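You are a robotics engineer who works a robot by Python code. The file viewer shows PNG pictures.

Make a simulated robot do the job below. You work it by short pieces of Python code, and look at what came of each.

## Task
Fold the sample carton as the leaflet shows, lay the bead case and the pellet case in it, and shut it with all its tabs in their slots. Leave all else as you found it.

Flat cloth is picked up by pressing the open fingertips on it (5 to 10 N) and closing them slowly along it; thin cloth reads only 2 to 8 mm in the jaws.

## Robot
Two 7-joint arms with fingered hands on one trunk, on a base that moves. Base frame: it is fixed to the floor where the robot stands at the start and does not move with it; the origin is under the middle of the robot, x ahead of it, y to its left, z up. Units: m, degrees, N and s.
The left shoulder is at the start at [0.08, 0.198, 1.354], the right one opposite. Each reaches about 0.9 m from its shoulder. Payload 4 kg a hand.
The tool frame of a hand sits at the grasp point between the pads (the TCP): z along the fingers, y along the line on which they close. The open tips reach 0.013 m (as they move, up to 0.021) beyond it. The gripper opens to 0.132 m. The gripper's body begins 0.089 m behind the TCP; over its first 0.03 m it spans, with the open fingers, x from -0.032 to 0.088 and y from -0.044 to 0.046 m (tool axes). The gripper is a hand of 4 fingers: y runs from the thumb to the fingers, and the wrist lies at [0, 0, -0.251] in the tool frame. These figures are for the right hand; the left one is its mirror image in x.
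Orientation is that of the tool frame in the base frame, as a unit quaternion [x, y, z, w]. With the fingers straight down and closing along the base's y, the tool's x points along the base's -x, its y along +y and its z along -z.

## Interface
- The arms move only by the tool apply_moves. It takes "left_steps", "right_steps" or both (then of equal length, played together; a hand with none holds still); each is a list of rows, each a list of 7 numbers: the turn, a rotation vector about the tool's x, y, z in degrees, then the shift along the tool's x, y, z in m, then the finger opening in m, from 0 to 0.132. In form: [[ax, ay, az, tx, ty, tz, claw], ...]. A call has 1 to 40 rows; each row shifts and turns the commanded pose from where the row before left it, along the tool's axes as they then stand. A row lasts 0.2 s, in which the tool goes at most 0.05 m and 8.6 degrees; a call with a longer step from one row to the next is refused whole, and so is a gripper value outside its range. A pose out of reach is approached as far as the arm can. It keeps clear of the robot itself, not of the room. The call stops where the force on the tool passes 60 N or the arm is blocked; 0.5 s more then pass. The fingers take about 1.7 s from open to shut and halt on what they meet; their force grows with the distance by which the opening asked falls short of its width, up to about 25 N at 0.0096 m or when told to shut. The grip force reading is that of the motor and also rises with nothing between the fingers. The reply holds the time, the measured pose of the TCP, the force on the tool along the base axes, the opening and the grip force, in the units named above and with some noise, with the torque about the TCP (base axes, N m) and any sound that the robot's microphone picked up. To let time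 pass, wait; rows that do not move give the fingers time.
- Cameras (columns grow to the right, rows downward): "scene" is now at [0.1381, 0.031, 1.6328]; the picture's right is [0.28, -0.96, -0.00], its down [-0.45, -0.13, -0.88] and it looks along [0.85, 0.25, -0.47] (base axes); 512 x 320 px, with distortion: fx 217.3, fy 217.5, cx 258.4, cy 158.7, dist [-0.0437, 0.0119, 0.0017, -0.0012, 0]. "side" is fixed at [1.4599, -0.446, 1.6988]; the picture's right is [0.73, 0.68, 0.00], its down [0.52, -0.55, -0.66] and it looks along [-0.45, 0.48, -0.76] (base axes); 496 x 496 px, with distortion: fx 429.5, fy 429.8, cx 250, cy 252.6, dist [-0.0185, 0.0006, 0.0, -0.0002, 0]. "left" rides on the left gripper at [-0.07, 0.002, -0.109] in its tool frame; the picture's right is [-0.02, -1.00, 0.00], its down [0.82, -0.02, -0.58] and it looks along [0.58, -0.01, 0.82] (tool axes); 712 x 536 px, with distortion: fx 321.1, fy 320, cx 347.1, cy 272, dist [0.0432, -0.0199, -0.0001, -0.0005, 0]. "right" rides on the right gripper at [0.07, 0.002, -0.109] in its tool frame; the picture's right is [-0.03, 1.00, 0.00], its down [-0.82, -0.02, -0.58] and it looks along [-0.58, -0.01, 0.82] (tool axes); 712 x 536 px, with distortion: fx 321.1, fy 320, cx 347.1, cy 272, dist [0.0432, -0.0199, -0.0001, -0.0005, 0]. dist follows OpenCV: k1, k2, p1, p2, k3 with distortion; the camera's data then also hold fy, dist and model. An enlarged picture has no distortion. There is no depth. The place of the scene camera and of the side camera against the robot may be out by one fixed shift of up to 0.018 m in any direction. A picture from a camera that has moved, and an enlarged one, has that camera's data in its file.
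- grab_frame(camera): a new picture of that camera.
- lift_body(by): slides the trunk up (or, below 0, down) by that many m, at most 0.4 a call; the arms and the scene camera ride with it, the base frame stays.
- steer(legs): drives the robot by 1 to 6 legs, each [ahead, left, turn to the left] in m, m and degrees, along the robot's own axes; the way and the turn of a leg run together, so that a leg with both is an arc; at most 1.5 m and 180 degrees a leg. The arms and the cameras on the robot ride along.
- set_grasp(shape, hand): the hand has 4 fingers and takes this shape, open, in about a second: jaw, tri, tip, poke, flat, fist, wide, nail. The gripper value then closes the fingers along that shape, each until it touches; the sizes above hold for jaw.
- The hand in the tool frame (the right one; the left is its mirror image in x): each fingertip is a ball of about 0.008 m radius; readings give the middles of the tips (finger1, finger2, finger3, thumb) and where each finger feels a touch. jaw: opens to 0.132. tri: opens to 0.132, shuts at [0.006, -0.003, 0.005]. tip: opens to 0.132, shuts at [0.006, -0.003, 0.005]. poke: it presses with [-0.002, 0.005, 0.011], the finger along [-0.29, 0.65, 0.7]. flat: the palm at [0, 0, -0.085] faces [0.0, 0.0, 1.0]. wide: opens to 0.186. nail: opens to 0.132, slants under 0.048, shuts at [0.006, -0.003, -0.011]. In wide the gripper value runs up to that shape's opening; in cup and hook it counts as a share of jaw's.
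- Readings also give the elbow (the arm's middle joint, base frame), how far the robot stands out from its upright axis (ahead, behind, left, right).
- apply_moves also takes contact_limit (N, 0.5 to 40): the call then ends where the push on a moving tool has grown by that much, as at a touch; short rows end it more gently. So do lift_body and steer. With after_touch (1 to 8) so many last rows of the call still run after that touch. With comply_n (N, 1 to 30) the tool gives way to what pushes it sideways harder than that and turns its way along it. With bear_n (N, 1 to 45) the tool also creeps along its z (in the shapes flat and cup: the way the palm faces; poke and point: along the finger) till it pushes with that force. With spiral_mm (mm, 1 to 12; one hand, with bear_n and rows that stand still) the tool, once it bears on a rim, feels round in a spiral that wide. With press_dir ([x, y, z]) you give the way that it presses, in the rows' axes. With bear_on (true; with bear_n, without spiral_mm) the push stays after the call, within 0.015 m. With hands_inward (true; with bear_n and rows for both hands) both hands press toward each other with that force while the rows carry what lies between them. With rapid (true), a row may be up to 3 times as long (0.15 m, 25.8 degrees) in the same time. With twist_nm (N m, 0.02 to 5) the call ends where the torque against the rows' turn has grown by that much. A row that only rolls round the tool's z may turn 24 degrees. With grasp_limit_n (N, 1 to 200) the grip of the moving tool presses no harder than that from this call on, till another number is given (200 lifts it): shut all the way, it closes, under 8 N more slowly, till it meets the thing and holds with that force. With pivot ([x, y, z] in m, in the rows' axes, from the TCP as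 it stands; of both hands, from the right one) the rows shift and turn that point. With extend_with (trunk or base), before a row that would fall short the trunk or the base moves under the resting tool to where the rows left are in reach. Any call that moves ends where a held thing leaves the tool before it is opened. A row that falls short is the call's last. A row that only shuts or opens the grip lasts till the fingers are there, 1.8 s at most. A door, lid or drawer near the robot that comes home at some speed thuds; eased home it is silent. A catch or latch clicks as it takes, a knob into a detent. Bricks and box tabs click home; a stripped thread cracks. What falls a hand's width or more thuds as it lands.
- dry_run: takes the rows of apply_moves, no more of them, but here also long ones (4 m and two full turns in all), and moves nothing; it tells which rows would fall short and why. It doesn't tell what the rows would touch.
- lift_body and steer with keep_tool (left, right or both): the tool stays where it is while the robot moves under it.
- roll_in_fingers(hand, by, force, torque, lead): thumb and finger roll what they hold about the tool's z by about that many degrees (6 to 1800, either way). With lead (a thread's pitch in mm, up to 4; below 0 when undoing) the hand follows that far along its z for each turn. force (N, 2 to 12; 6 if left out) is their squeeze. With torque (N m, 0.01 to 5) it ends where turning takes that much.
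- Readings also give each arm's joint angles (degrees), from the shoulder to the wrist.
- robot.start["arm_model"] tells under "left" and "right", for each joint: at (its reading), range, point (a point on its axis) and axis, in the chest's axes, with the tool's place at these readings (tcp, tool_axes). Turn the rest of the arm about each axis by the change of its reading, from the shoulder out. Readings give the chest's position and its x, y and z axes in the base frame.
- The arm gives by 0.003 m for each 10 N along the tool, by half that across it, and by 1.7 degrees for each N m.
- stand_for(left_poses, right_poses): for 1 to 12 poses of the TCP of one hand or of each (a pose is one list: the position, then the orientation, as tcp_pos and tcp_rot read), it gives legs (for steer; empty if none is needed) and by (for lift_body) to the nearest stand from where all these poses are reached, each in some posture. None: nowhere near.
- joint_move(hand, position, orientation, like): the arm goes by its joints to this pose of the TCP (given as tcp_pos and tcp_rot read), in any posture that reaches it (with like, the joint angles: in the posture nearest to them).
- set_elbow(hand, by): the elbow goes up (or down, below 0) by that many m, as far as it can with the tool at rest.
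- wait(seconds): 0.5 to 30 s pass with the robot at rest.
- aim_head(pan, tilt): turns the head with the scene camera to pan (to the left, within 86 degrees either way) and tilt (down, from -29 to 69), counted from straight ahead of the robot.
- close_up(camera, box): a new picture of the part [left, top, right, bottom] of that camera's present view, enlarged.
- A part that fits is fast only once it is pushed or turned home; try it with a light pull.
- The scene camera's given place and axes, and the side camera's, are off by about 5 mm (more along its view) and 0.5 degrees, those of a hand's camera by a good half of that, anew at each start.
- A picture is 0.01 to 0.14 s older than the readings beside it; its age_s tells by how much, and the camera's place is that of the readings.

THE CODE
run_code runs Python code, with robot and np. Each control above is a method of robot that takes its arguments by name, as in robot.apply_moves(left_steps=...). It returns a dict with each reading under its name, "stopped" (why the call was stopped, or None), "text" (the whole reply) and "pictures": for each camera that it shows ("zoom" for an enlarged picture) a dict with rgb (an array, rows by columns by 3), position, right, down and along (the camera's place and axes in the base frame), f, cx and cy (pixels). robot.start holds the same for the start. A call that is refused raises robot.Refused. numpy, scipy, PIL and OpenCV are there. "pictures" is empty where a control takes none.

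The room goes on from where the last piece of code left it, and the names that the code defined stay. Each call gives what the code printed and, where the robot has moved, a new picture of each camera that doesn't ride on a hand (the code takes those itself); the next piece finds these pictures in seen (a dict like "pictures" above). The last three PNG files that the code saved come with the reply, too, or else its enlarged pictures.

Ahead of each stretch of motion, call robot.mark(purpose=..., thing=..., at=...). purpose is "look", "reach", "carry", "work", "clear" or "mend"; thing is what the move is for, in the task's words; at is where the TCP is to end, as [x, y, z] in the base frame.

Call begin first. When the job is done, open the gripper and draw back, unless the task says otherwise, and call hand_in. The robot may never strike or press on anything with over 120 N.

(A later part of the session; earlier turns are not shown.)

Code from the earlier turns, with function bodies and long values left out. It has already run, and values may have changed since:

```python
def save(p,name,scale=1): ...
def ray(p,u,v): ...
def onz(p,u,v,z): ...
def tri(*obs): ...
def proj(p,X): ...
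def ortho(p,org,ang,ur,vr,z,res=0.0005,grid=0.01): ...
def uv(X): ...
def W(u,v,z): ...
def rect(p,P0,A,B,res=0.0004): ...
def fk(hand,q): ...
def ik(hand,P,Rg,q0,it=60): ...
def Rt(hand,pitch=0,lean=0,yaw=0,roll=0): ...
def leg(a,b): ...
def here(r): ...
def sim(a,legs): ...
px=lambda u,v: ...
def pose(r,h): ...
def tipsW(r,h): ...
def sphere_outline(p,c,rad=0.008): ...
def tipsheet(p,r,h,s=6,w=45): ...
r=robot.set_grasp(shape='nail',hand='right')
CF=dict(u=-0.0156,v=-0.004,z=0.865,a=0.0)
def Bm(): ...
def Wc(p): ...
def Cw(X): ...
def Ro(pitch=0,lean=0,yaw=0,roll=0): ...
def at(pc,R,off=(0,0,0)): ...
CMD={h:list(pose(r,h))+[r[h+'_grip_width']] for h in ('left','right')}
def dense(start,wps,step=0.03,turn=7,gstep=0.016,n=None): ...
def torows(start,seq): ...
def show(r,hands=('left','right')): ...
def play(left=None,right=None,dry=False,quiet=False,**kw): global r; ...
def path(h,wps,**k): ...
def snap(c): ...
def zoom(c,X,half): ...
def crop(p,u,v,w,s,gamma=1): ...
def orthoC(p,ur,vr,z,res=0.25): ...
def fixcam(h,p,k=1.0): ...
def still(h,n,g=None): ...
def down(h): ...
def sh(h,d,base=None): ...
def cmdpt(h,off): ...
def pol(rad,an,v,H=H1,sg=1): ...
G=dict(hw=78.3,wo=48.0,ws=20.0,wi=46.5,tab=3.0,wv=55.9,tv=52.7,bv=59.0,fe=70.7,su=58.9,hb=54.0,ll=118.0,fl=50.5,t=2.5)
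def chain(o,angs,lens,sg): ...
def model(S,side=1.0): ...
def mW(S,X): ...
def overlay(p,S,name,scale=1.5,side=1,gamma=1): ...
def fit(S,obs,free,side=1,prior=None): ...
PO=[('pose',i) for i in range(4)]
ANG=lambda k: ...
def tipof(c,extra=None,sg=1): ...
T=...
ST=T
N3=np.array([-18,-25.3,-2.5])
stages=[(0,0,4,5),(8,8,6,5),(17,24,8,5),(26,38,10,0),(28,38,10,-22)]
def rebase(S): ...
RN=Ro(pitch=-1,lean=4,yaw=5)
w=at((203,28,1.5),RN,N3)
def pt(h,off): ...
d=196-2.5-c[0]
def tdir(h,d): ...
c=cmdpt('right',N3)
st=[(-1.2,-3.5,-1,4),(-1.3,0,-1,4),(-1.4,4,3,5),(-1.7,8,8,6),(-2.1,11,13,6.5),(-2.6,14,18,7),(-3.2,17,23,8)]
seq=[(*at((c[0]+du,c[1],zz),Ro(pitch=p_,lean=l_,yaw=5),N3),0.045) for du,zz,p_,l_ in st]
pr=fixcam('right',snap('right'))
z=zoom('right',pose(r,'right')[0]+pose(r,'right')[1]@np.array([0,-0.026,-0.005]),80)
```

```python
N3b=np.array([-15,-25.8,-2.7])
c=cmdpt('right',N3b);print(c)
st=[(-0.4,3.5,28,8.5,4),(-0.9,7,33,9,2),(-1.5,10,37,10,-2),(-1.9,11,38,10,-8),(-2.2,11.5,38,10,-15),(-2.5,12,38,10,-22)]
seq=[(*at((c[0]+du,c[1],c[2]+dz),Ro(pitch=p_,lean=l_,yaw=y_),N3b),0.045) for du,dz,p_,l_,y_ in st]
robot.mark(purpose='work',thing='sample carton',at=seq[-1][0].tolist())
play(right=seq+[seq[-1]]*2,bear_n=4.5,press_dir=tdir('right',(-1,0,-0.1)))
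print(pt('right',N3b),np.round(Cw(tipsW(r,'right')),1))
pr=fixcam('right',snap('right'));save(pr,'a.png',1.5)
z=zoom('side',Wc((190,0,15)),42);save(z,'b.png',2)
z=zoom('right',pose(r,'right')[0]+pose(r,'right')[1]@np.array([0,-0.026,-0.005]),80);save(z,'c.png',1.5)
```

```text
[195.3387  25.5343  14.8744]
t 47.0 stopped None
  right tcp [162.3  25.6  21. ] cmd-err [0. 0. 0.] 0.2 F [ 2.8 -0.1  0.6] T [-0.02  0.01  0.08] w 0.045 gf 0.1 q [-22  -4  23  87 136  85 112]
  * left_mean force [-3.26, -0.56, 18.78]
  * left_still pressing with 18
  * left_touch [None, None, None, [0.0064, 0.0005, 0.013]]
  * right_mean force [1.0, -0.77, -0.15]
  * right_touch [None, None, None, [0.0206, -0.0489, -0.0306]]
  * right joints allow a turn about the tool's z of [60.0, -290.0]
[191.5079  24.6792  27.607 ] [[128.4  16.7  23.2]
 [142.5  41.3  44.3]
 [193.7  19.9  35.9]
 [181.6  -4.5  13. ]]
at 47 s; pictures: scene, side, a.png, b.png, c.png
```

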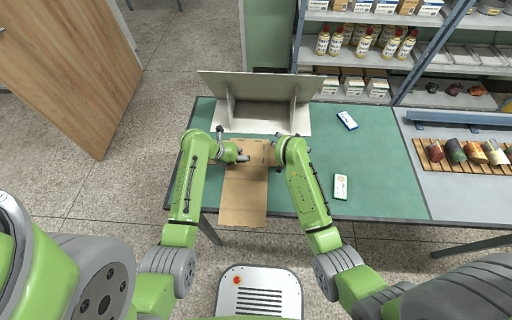

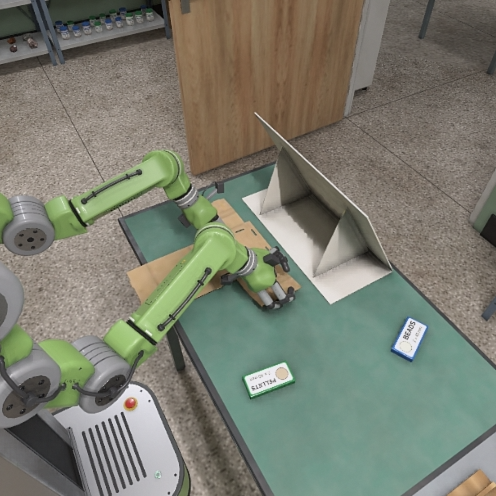

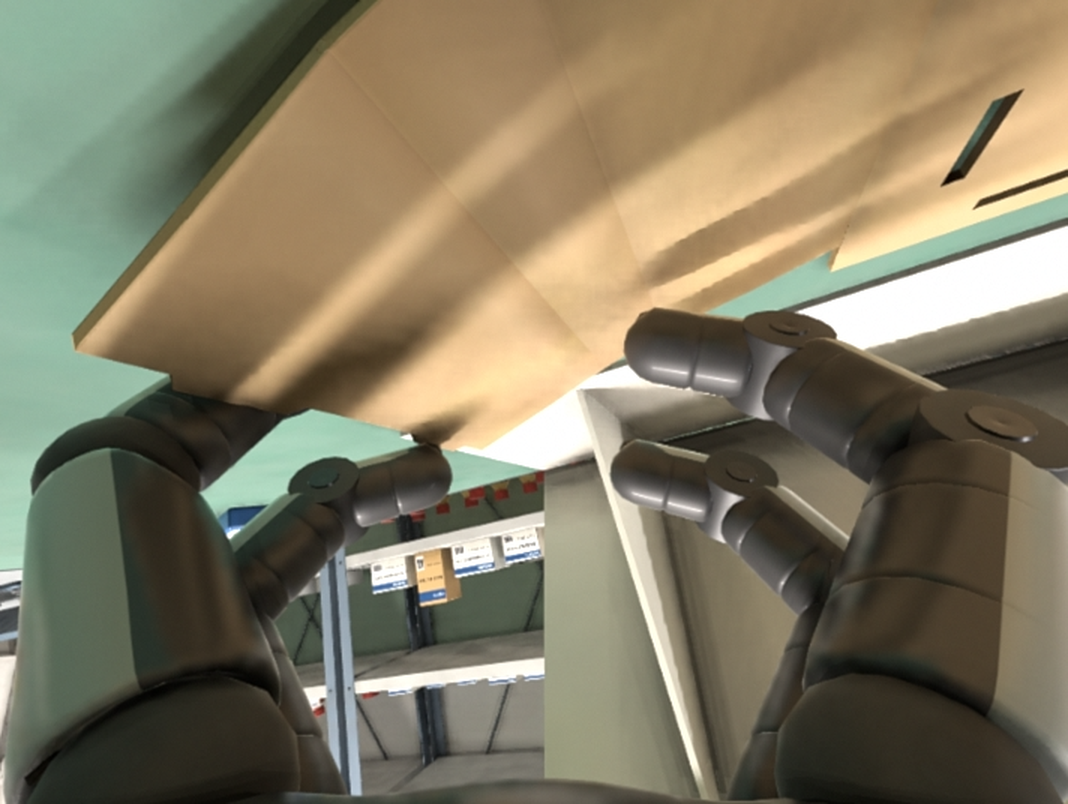

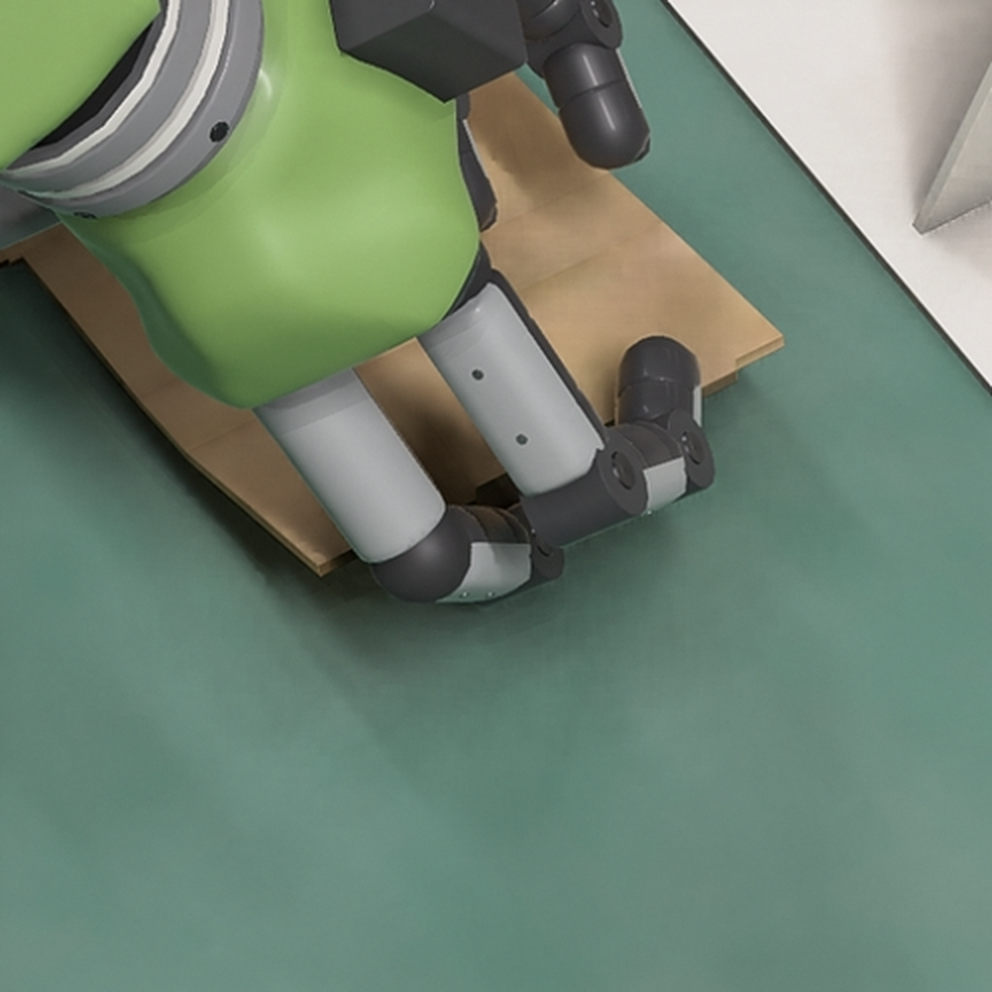

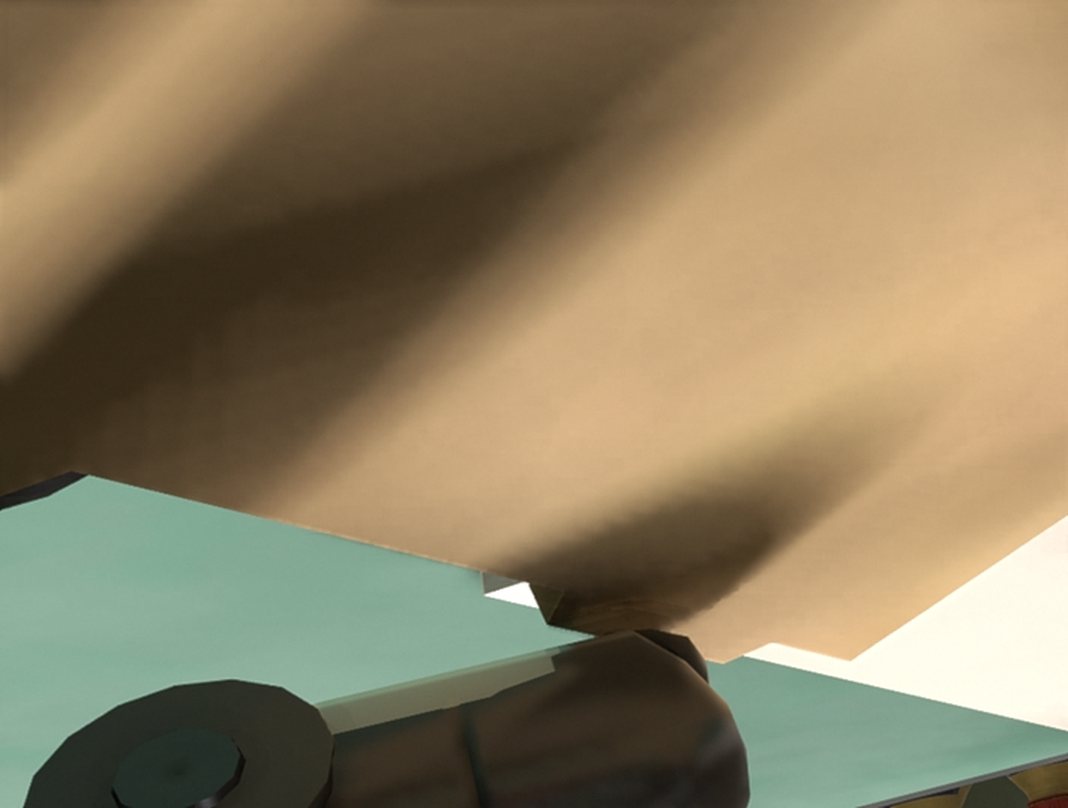

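```python
print(r['right_fingertips'])
TH=np.array([18,-30.3,-10.7])
def ballat(c,s,sg=1,off=9.25):
    P,A=chain((sg*G['hw'],1.25),c,[G['wo'],G['ws'],s],sg);a=A[-1]
    return P[-1]+off*np.array([sg*np.sin(a),-np.cos(a)])
for c1_ in (8,10,15,20,30): print(c1_,ballat([c1_,c1_*.55,c1_*.36],37))
c=cmdpt('right',TH);print(c)
seq=[]
for s in np.linspace(0,1,9)[1:]:
    a=8.5+s*23;b=ballat([a,a*.55,a*.36],36+1*s);b=b+(1-s)*(c[[0,2]]-ballat([8.5,8.5*.55,8.5*.36],36))
    seq.append((*at((b[0],c[1],b[1]),Ro(pitch=38-20*s,lean=10+4*s,yaw=-22+4*s),TH),0.045))
robot.mark(purpose='work',thing='sample carton',at=seq[-1][0].tolist())
play(right=seq+[seq[-1]]*4)
print(np.round(Cw(tipsW(r,'right')),1))
pr=fixcam('right',snap('right'));ST['R']=[31.5,17.3,11.3];overlay(pr,ST,'a.png')
pl=fixcam('left',snap('left'));overlay(pl,ST,'b.png')
```

```text
[[0.0183, 0.028, -0.0107], [-0.0171, 0.028, -0.0103], [-0.0176, -0.0281, -0.0119], [0.0179, -0.0302, -0.0106]]
8 [183.4961  13.0529]
10 [182.8333  18.2962]
15 [179.9452  31.1907]
20 [175.3456  43.5797]
30 [161.4092  65.8962]
[181.7524  -4.6962  13.1285]
t 50.0 stopped None
  right tcp [138.   26.3  74.9] cmd-err [1.8 2.1 3.2] 1.6 F [ 3.9 -1.3  1.4] T [ 0.77 -0.18  0.15] w 0.0467 gf 0.1 q [-15   4  32  81 144 114  87]
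  * left_mean force [-2.69, 0.46, 18.07]
  * left_still pressing with 18
  * left_touch [None, None, None, [0.0063, -0.0002, 0.0135]]
  * right_mean force [3.02, -1.95, 0.52]
  * right_touch [None, None, [-0.0134, -0.023, -0.0071], [0.0178, -0.0301, -0.0113]]
  * right joints allow a turn about the tool's z of [80.0, -260.0]
[[104.9  14.8  86. ]
 [117.8  45.4  98.3]
 [169.5  28.7  87. ]
 [163.6  -2.8  67.8]]
at 50 s; pictures: scene, side, a.png, b.png
```

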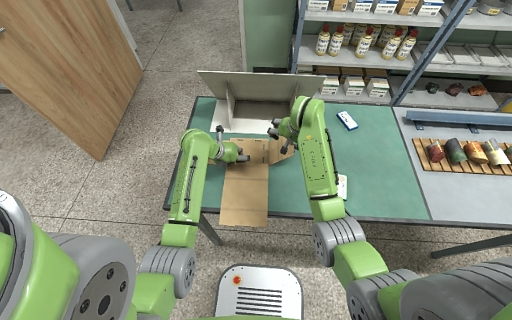

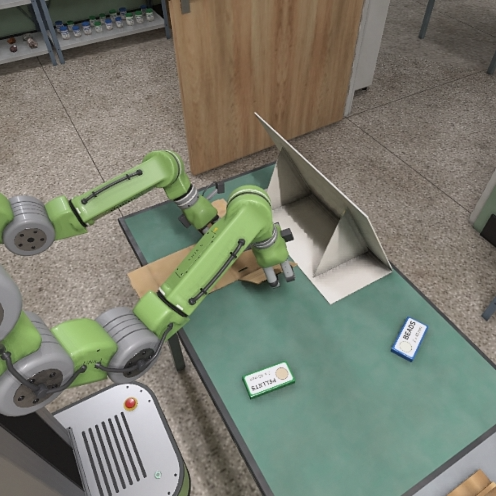

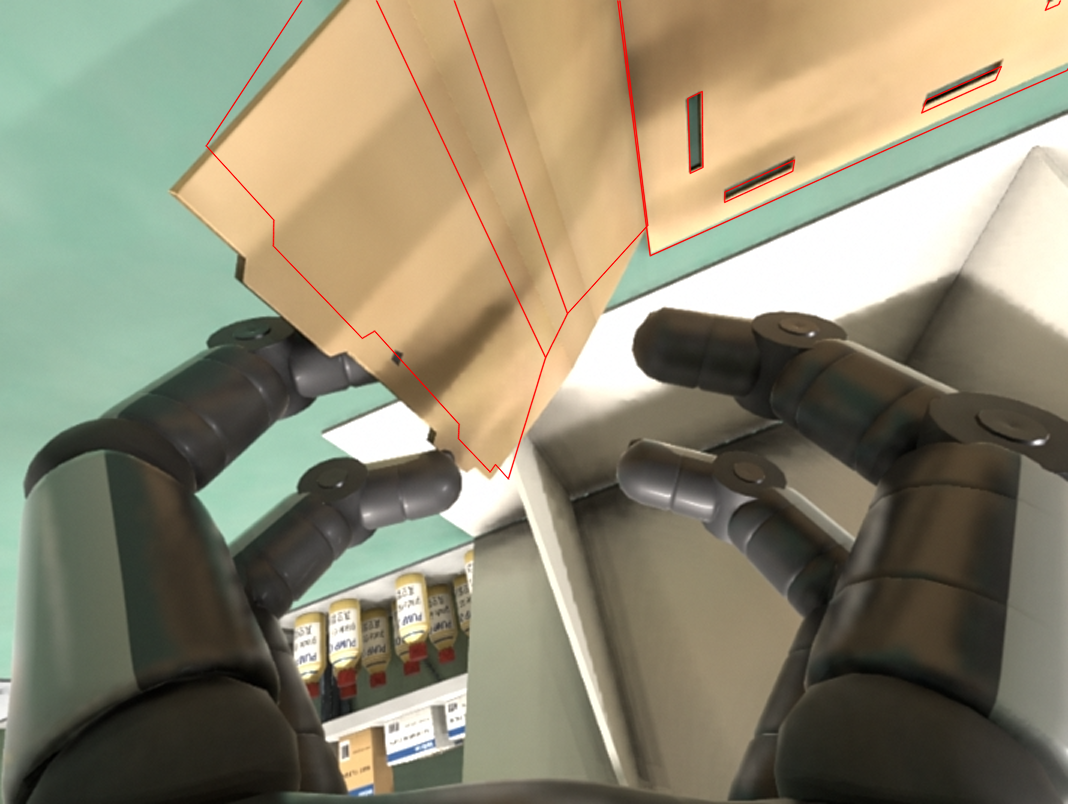

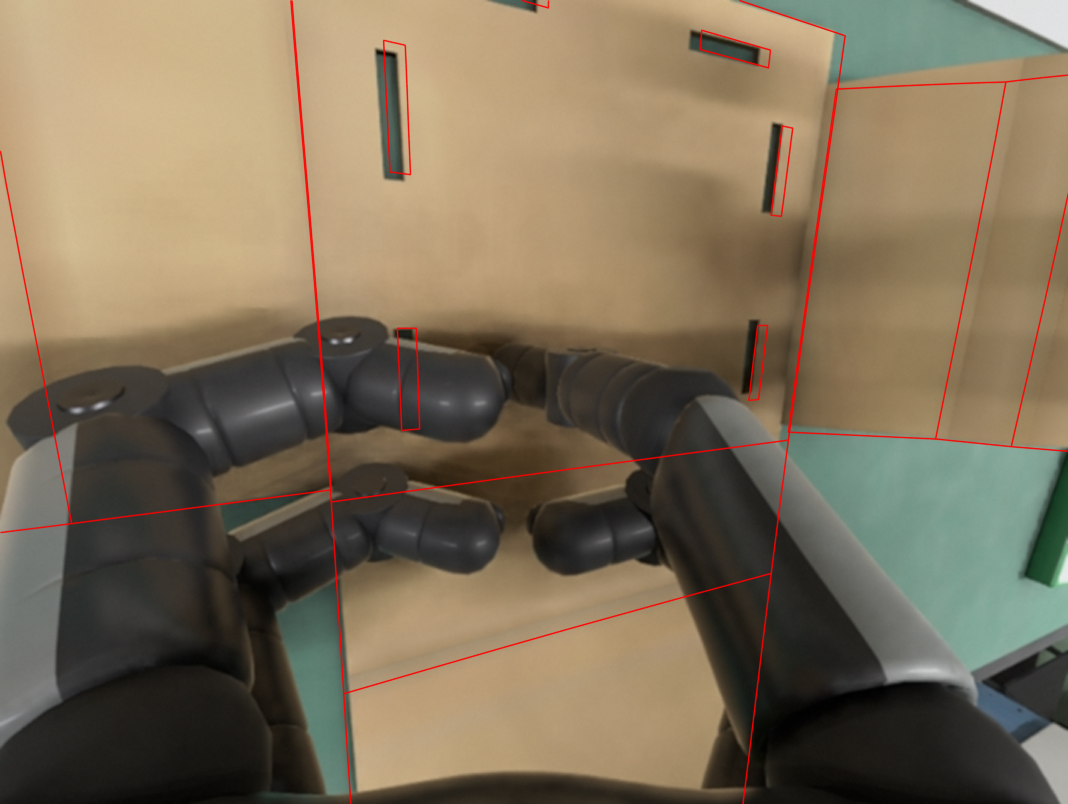

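```python
T=fit(ST,[(pr,1.5,{'R4b':(177,192),'Rto0b':(243,259),'Rtob':(243,280),'Rtib':(333,355),'R4f':(505,462),'R1f':(647,229),'R2f':(594,324),'R3f':(569,366),'Fr':(650,255),'Rsi1f':(702,167),'Rso1f':(690,172),'Rsi2f':(701,92),'Rso2f':(688,98)})],PO+ANG('R'))
overlay(pr,T,'a.png')
N,E=model(T,0);print({k:np.round(Cw(mW(T,N[k])),1) for k in ('R3f','R4f','Rtof','Rtif')})
print(r['right_fingertips'],np.round(Cw(tipsW(r,'right')),1))
z=zoom('right',pose(r,'right')[0]+pose(r,'right')[1]@np.array([0,-0.026,-0.005]),80);save(z,'b.png',1.5)
z=zoom('side',Wc((160,10,65)),42);save(z,'c.png',2)
```

```text
{'R': [43.6, -0.0, -2.4], 'L': [0, 0, 0], 'B': [0, 0, 0], 'pose': [0.6, -1.3, -2.0, 2.2]} res [ 2.   2.8  1.8 -2.6 -0.5 -1.4 -0.3 -0.6 -8.  10.6  2.  -3.8  0.4 -2.1 -0.1  0.1  2.2 -1.3  0.5 -1.4  0.2 -0.6 -1.3 -0.7 -2.   0.4]
{'R3f': array([125.9,  59.5,  46.1]), 'R4f': array([161. ,  57.7,  76.7]), 'Rtof': array([163.8,  45.3,  78.6]), 'Rtif': array([164.6,  24.7,  78.6])}
[[0.0184, 0.03, -0.0106], [-0.017, 0.0299, -0.0115], [-0.0174, -0.0255, -0.0139], [0.0185, -0.0339, -0.0079]] [[104.9  14.8  86. ]
 [117.8  45.4  98.3]
 [169.5  28.7  87. ]
 [163.6  -2.8  67.8]]
at 50 s; pictures: a.png, b.png, c.png
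```

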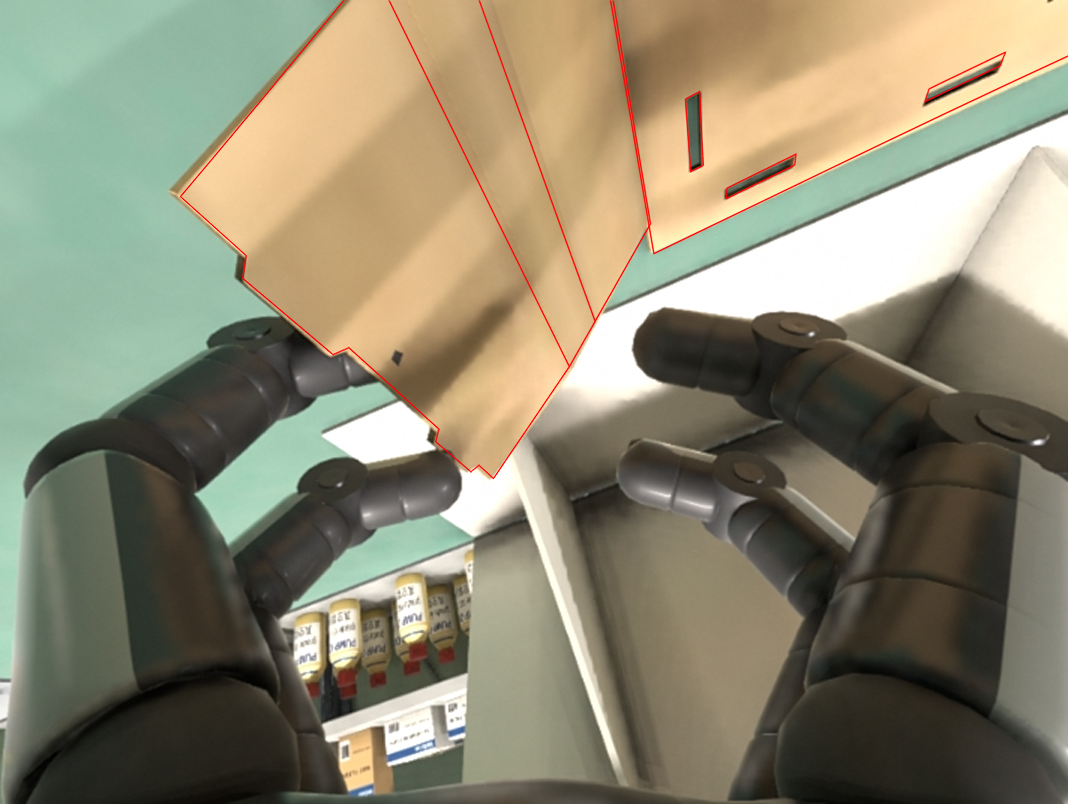

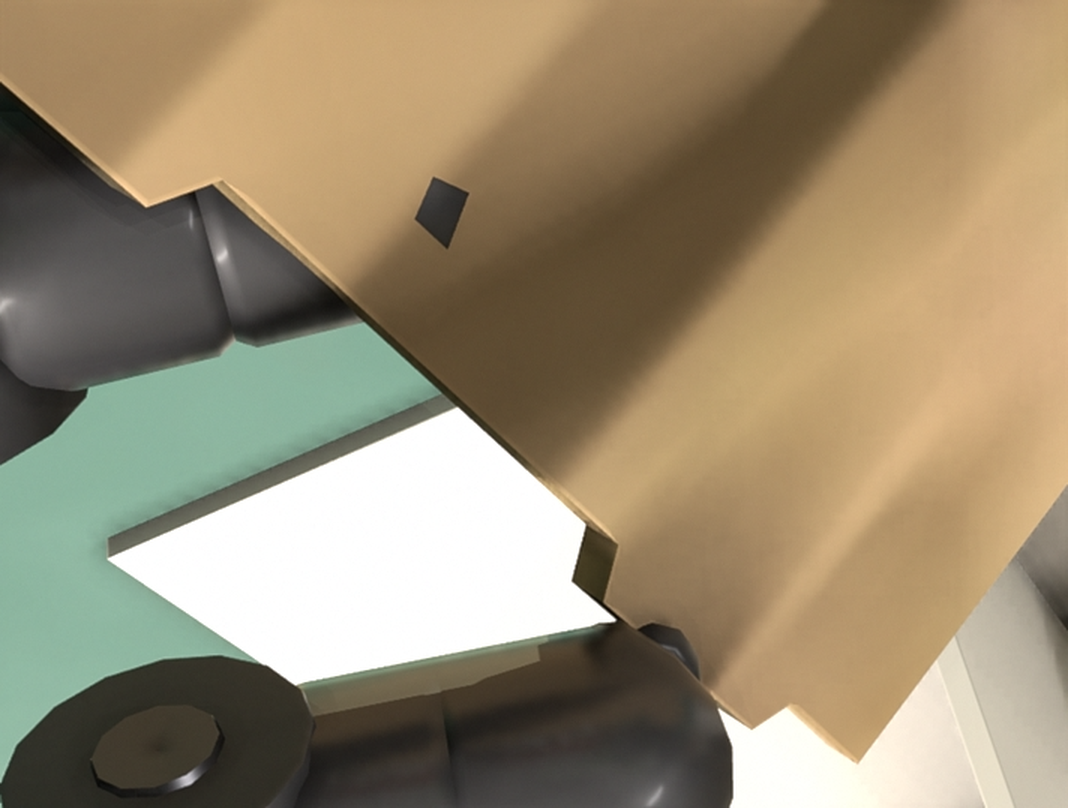

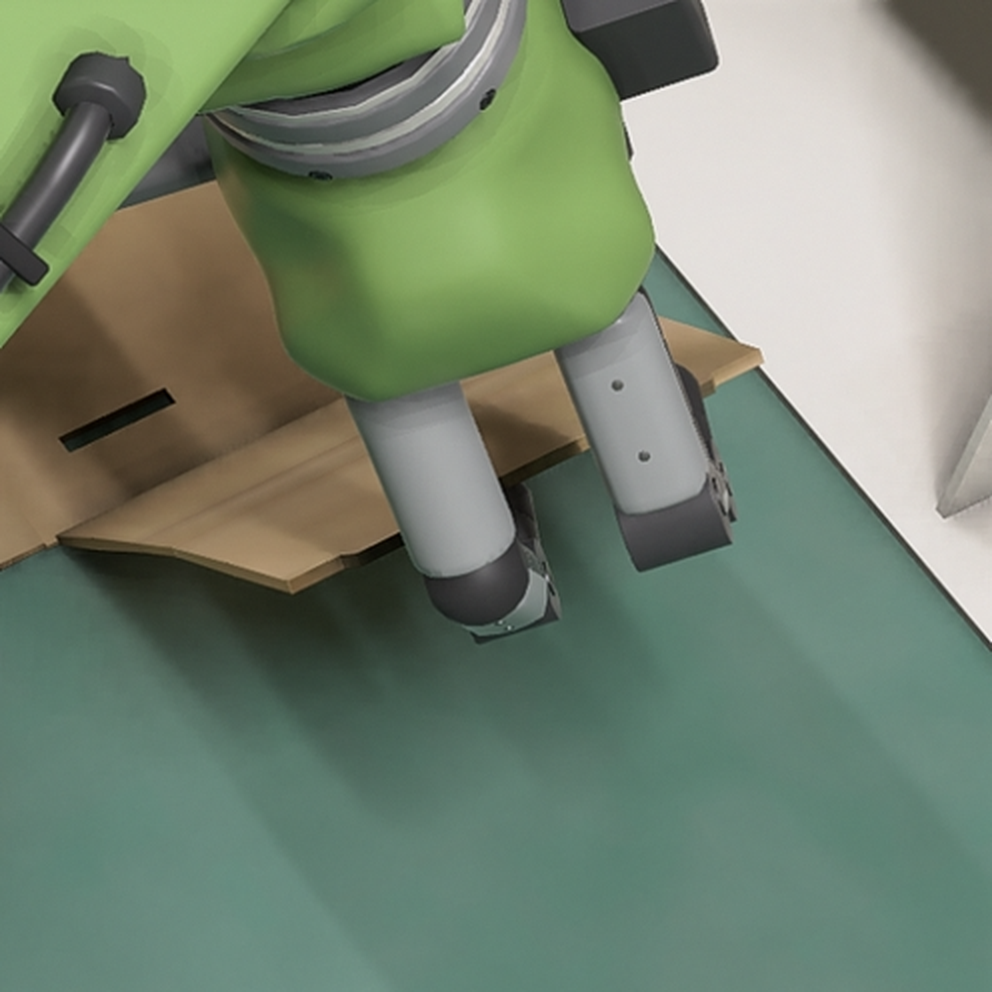

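```python
c=cmdpt('right',TH);print(c)
def Dv(p_,l_,y_,phi):
    D=Bm().T@Ro(pitch=p_,lean=l_,yaw=y_)@np.array([-36,0,0.]);a=np.radians(phi);return round(D[0]*np.cos(a)+D[2]*np.sin(a),1),round(-D[0]*np.sin(a)+D[2]*np.cos(a),1)
b2=ballat([38,21,14],34);b3=ballat([45,25,16],32)
st=[(c[0],c[2],29,14,-9,45),(c[0],c[2],33,14,-27,50),(c[0]-2,c[2]+1,16,14,-33,55),(b2[0],b2[1],6,16,-20,73),(b3[0],b3[1],6,18,0,86)]
for s in st: print(np.round(s[:2]),Dv(*s[2:]))
wps=[(*at((u_,v_,z_),Ro(pitch=p_,lean=l_,yaw=y_),TH),0.045) for (u_,z_,p_,l_,y_,_),v_ in zip(st,[c[1],c[1],c[1],c[1]-2,c[1]-5])]
seq=path('right',wps,step=0.012,turn=7.5)
play(right=seq,dry=True)
robot.mark(purpose='work',thing='sample carton',at=seq[-1][0].tolist())
play(right=seq+[seq[-1]]*4)
print(np.round(Cw(tipsW(r,'right')),1))
pr=fixcam('right',snap('right'));ST['R']=[45,25,16];overlay(pr,ST,'a.png')
z=zoom('side',Wc((130,0,65)),42);save(z,'b.png',2)
```

```text
[158.8256  -4.6962  68.8781]
[159.  69.] (np.float64(18.4), np.float64(5.5))
[159.  69.] (np.float64(26.1), np.float64(-1.5))
[157.  70.] (np.float64(19.9), np.float64(-11.6))
[145.  78.] (np.float64(7.3), np.float64(-11.6))
[131.  85.] (np.float64(3.7), np.float64(-0.9))
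12 rows: every row is in reach
right fingertips at the last pose, as now bent (base frame): [[1.004, 0.036, 0.968], [1.016, 0.07, 0.971], [1.067, 0.055, 0.957], [1.062, 0.019, 0.945]]
t 53.4 stopped None
  right tcp [97.6 10.9 87.2] cmd-err [-1.4  1.5  0.9] 0.0 F [ 1.   1.1 -0.4] T [-0.03  0.04  0.  ] w 0.044 gf 0.0 q [-13  13  34  67 149 131  60]
  * left_mean force [-1.73, -0.83, 17.81]
  * left_still pressing with 18
  * left_touch [None, None, None, [0.0056, -0.0001, 0.0122]]
  * right_mean force [1.1, 0.38, 0.03]
  * right_touch [None, None, None, [0.0182, -0.0238, -0.0105]]
  * right joints allow a turn about the tool's z of [110.0, -240.0]
[[ 71.7  -8.5 104.7]
 [ 73.2  26.6 109. ]
 [130.8  27.8  89.5]
 [128.8  -9.1  86.3]]
at 53 s; pictures: scene, side, a.png, b.png
```

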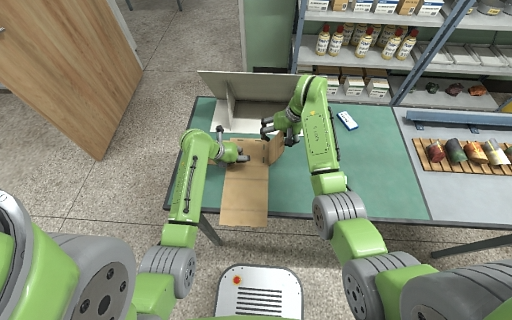

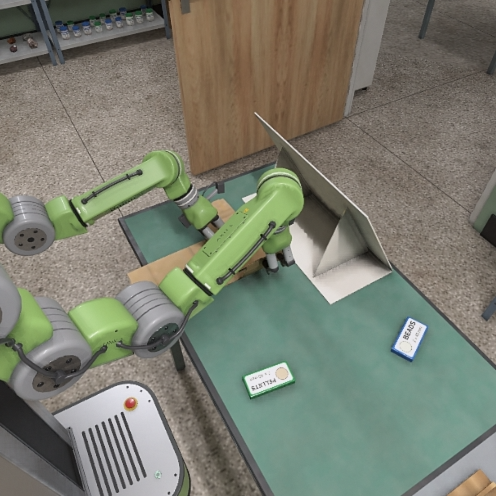

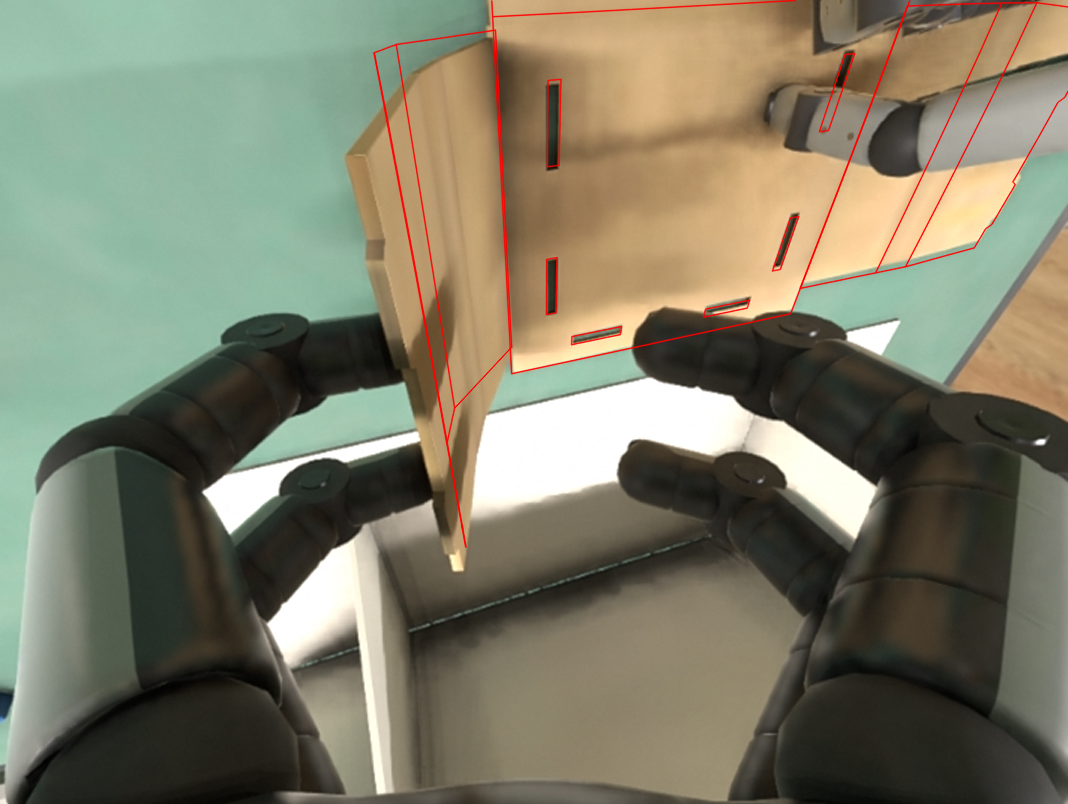

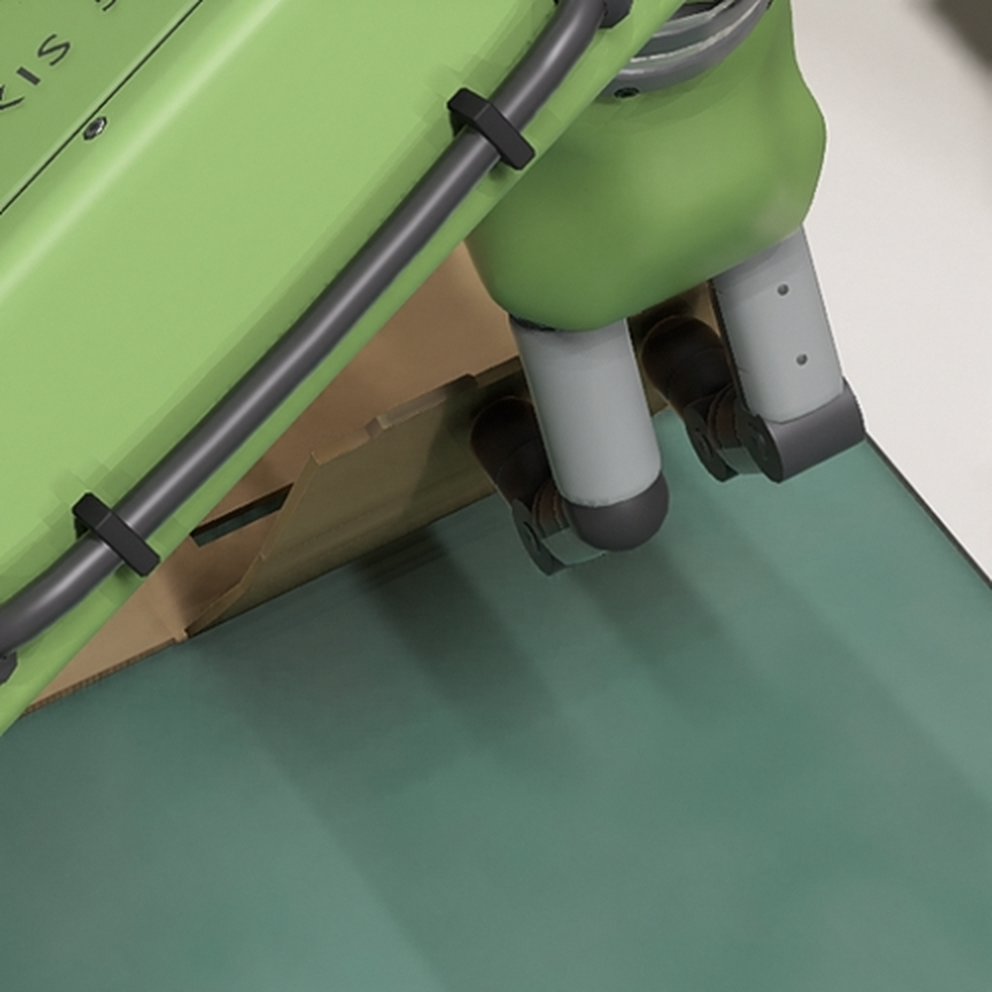

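```python
z=robot.close_up(camera='right',box=[190,0,450,196])['pictures']['zoom'];z=fixcam('right',z);save(z,'a.png',1.5)
T=fit(ST,[(pr,1.5,{'R4b':(365,153),'R4b-':(346,157),'R4f':(465,570),'R1f':(511,348),'R1b':(492,39),'R2b':(421,68),'R3b':(406,92),'Fr':(512,374),'Rsi1f':(556,313),'Rso1f':(548,314),'Rsi1b':(559,83),'Rso1b':(547,84),'Rsi2b':(557,168),'Fl':(791,314),'Lsi1f':(774,270)})],PO+ANG('R'))
overlay(pr,T,'b.png');overlay(z,T,'c.png')
```

```text
{'R': [54.6, 16.0, 3.8], 'L': [0, 0, 0], 'B': [0, 0, 0], 'pose': [-0.2, 1.0, -0.9, 1.6]} res [-0.3  1.8  0.2 -0.2  0.2 -2.7  2.4  1.7 -0.7  2.9  0.9 -1.6 -0.5 -9.2  2.1  1.7  1.   2.   0.   2.7 -1.7  3.6 -2.3  4.  -0.1  2.7  1.4 -2.8 -0.3 -1.2]
at 53 s; pictures: a.png, b.png, c.png
```

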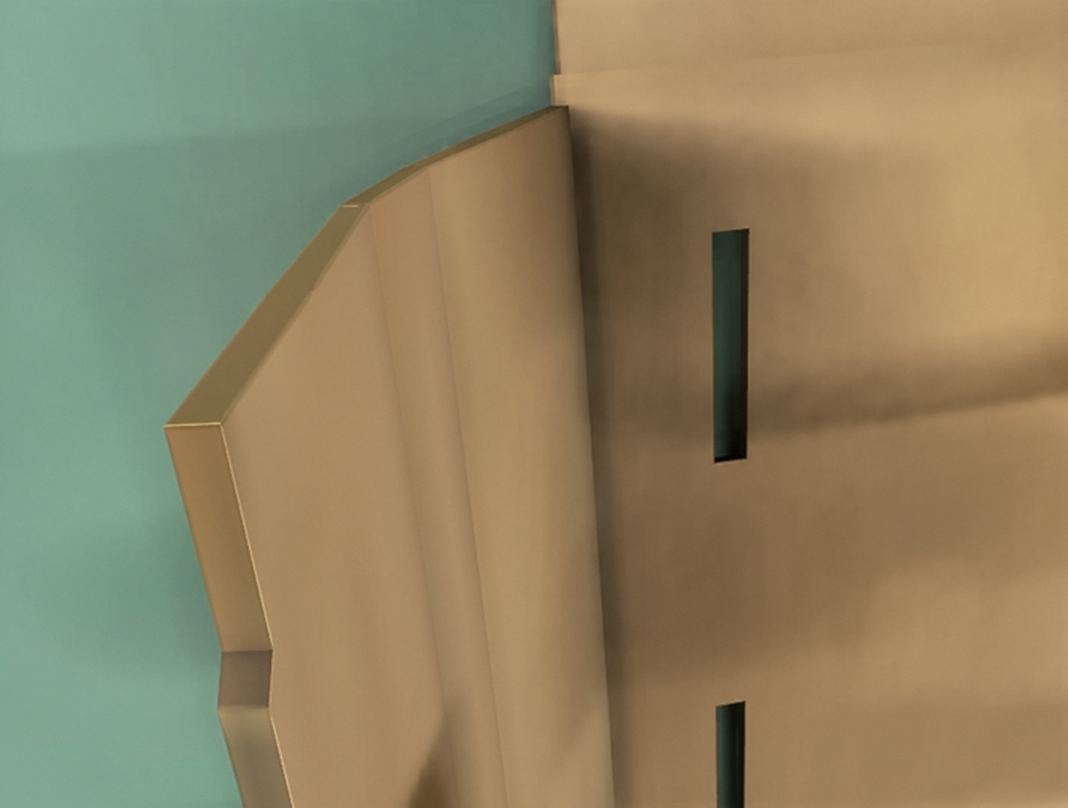

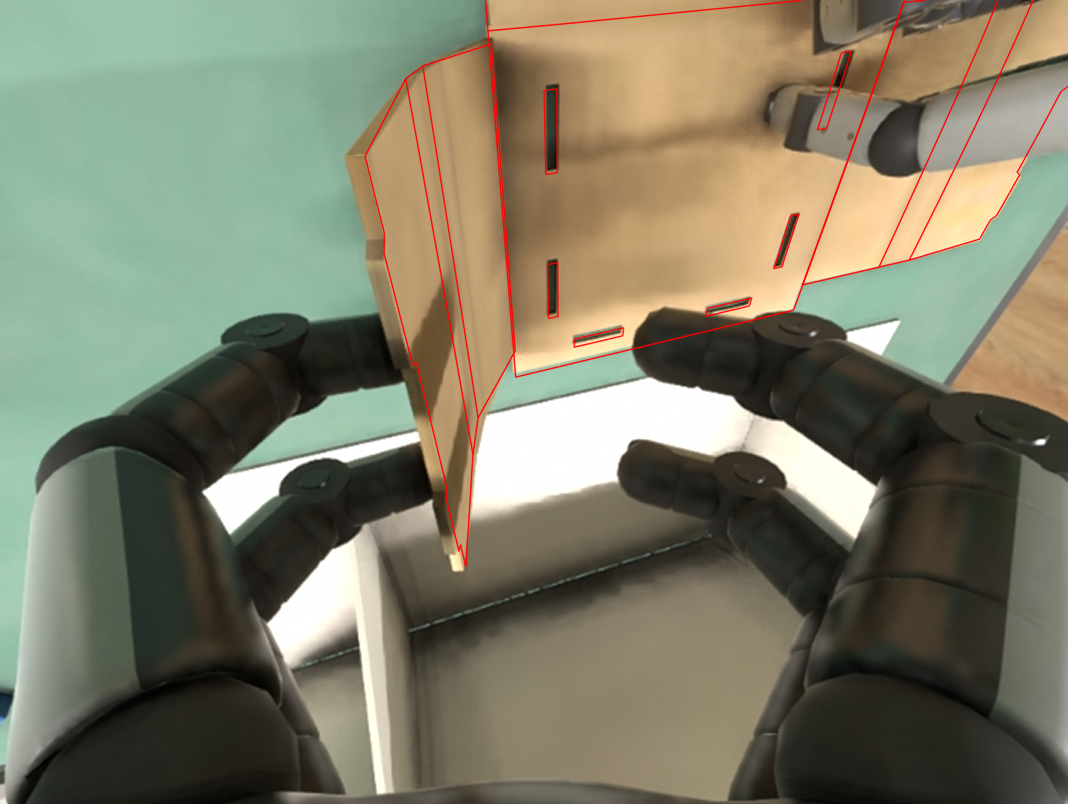

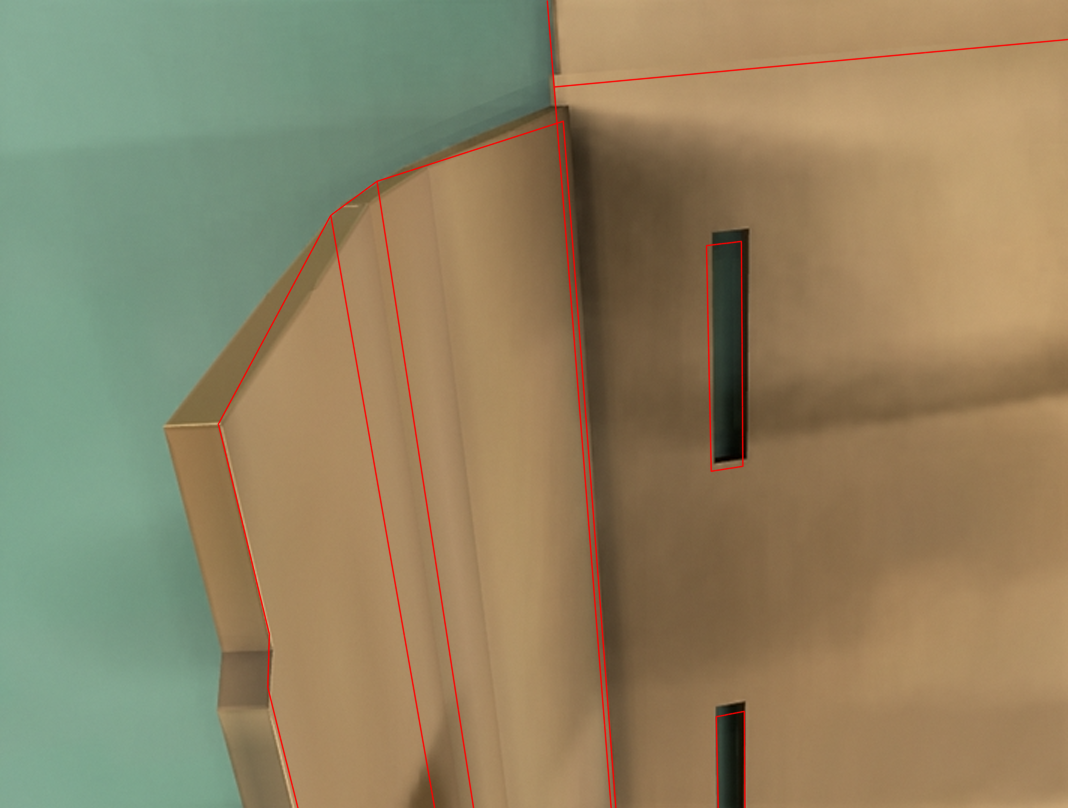

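```python
T=fit(ST,[(z,1.5,{'R3b':(370,205),'R2b':(429,167),'R4b':(220,424),'R4b-':(165,427),'R1b':(569,107),'Rsi1b':(749,229),'Rso1b':(713,232),'Rsi2b':(747,459),'Rso2b':(714,463),'Rsi2f':(745,701),'B1r':(553,75)}),(pr,1.5,{'R4f':(465,570),'Fr':(512,374),'Fl':(791,314)})],PO+ANG('R'))
overlay(pr,T,'b.png');overlay(z,T,'c.png')
```

```text
{'R': [60.3, 6.0, 4.6], 'L': [0, 0, 0], 'B': [0, 0, 0], 'pose': [-0.6, -0.5, 0.2, 2.0]} res [ 0.  -0.6  0.3  1.2 -2.  -2.2  1.3 -2.  -2.5  2.4 -2.6  1.4 -2.1  2.4  0.3 -0.3  1.   0.5  3.3  3.3  1.7  0.6  2.8  0.8  3.7  1.2  4.2 -4.7]
at 53 s; pictures: b.png, c.png
```

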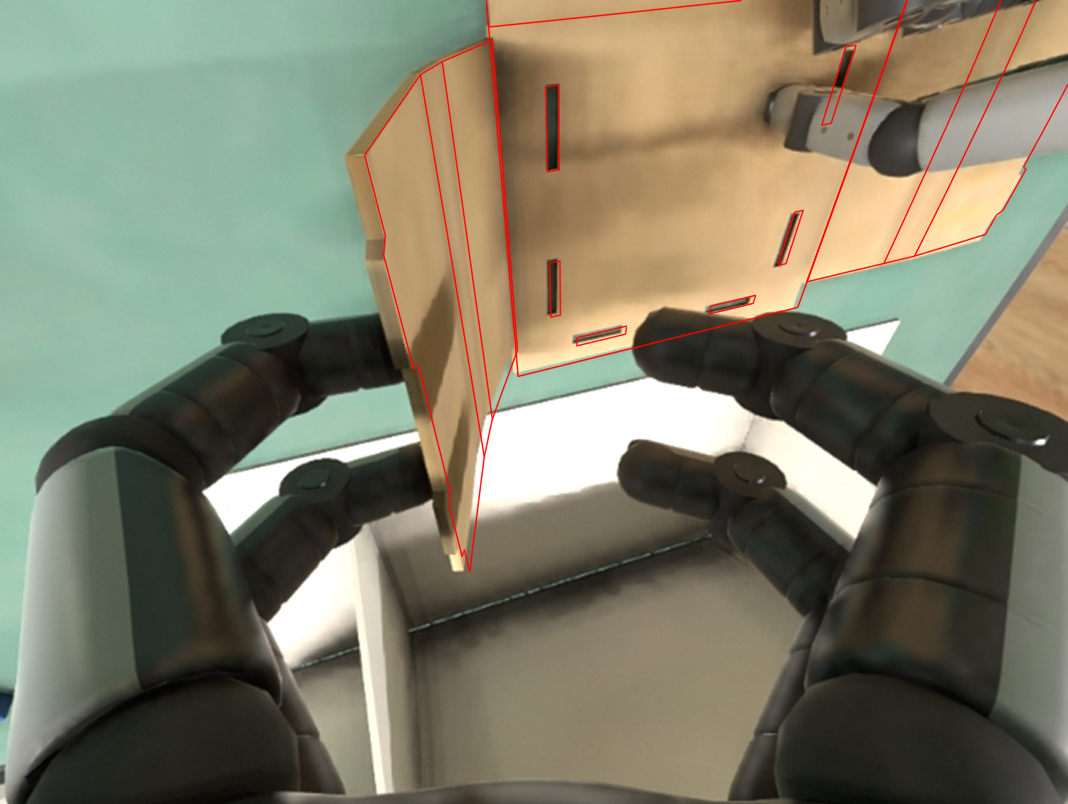

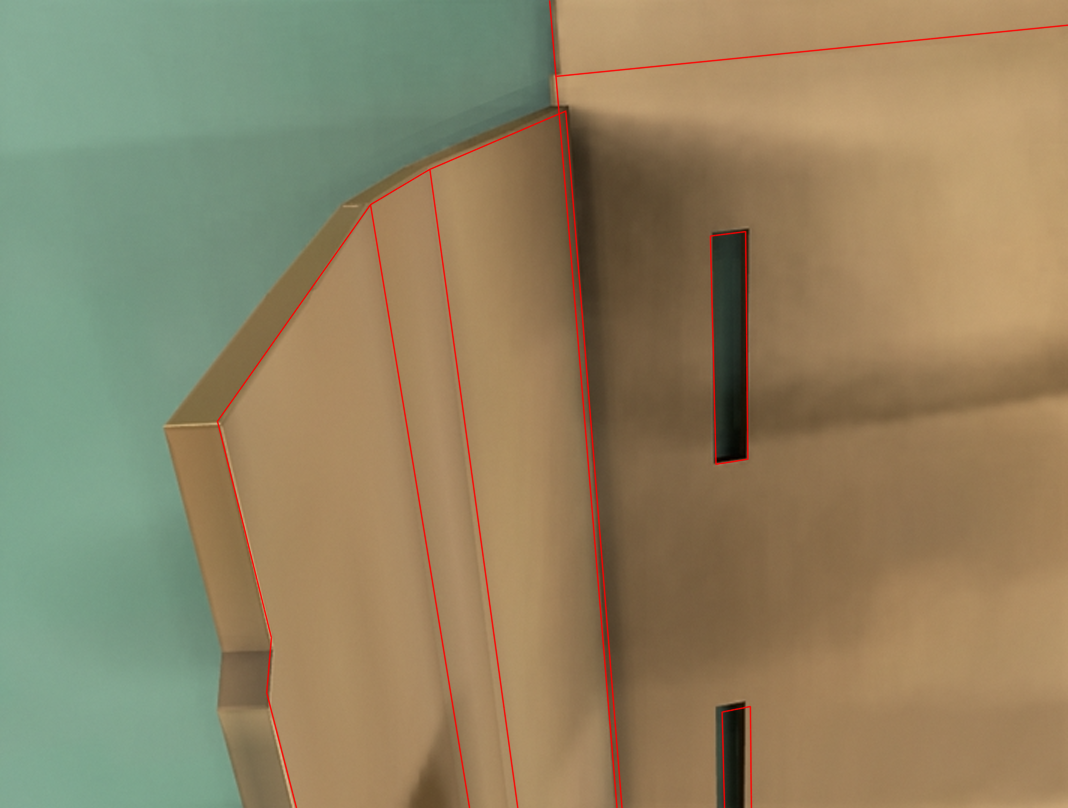

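```python
ST=T;ST['pose']=[-0.4,0,0,1.5];rebase(ST)
robot.mark(purpose='clear',thing='sample carton',at=CMD['right'][0].tolist())
r=robot.set_grasp(shape='jaw',hand='right');CMD['right'][2]=0.132;show(r)
pr=fixcam('right',snap('right'));overlay(pr,ST,'a.png')
z=robot.close_up(camera='right',box=[130,0,450,241])['pictures']['zoom'];z=fixcam('right',z);save(z,'b.png',1.5)
```

```text
t 54.3 stopped None
  left tcp [-34.5 -30.8  12.9] cmd-err [ 1.  -2.1  1.3] 0.7 F [-0.7 -0.7 18.2] T [-0.04 -0.06  0.  ] w 0.0 gf 0.0 q [  1 -24  54  72  49 -93 122]
  right tcp [98.   8.1 87.2] cmd-err [-1.6  1.4  0.9] 0.2 F [ 0.9  0.2 -0.7] T [ 0.02 -0.03  0.04] w 0.1277 gf 0.0 q [-13  13  34  67 149 131  61]
  * left_still pressing with 18
  * left_touch [None, None, None, [0.0062, -0.0002, 0.0131]]
at 54 s; pictures: scene, side, a.png, b.png
```

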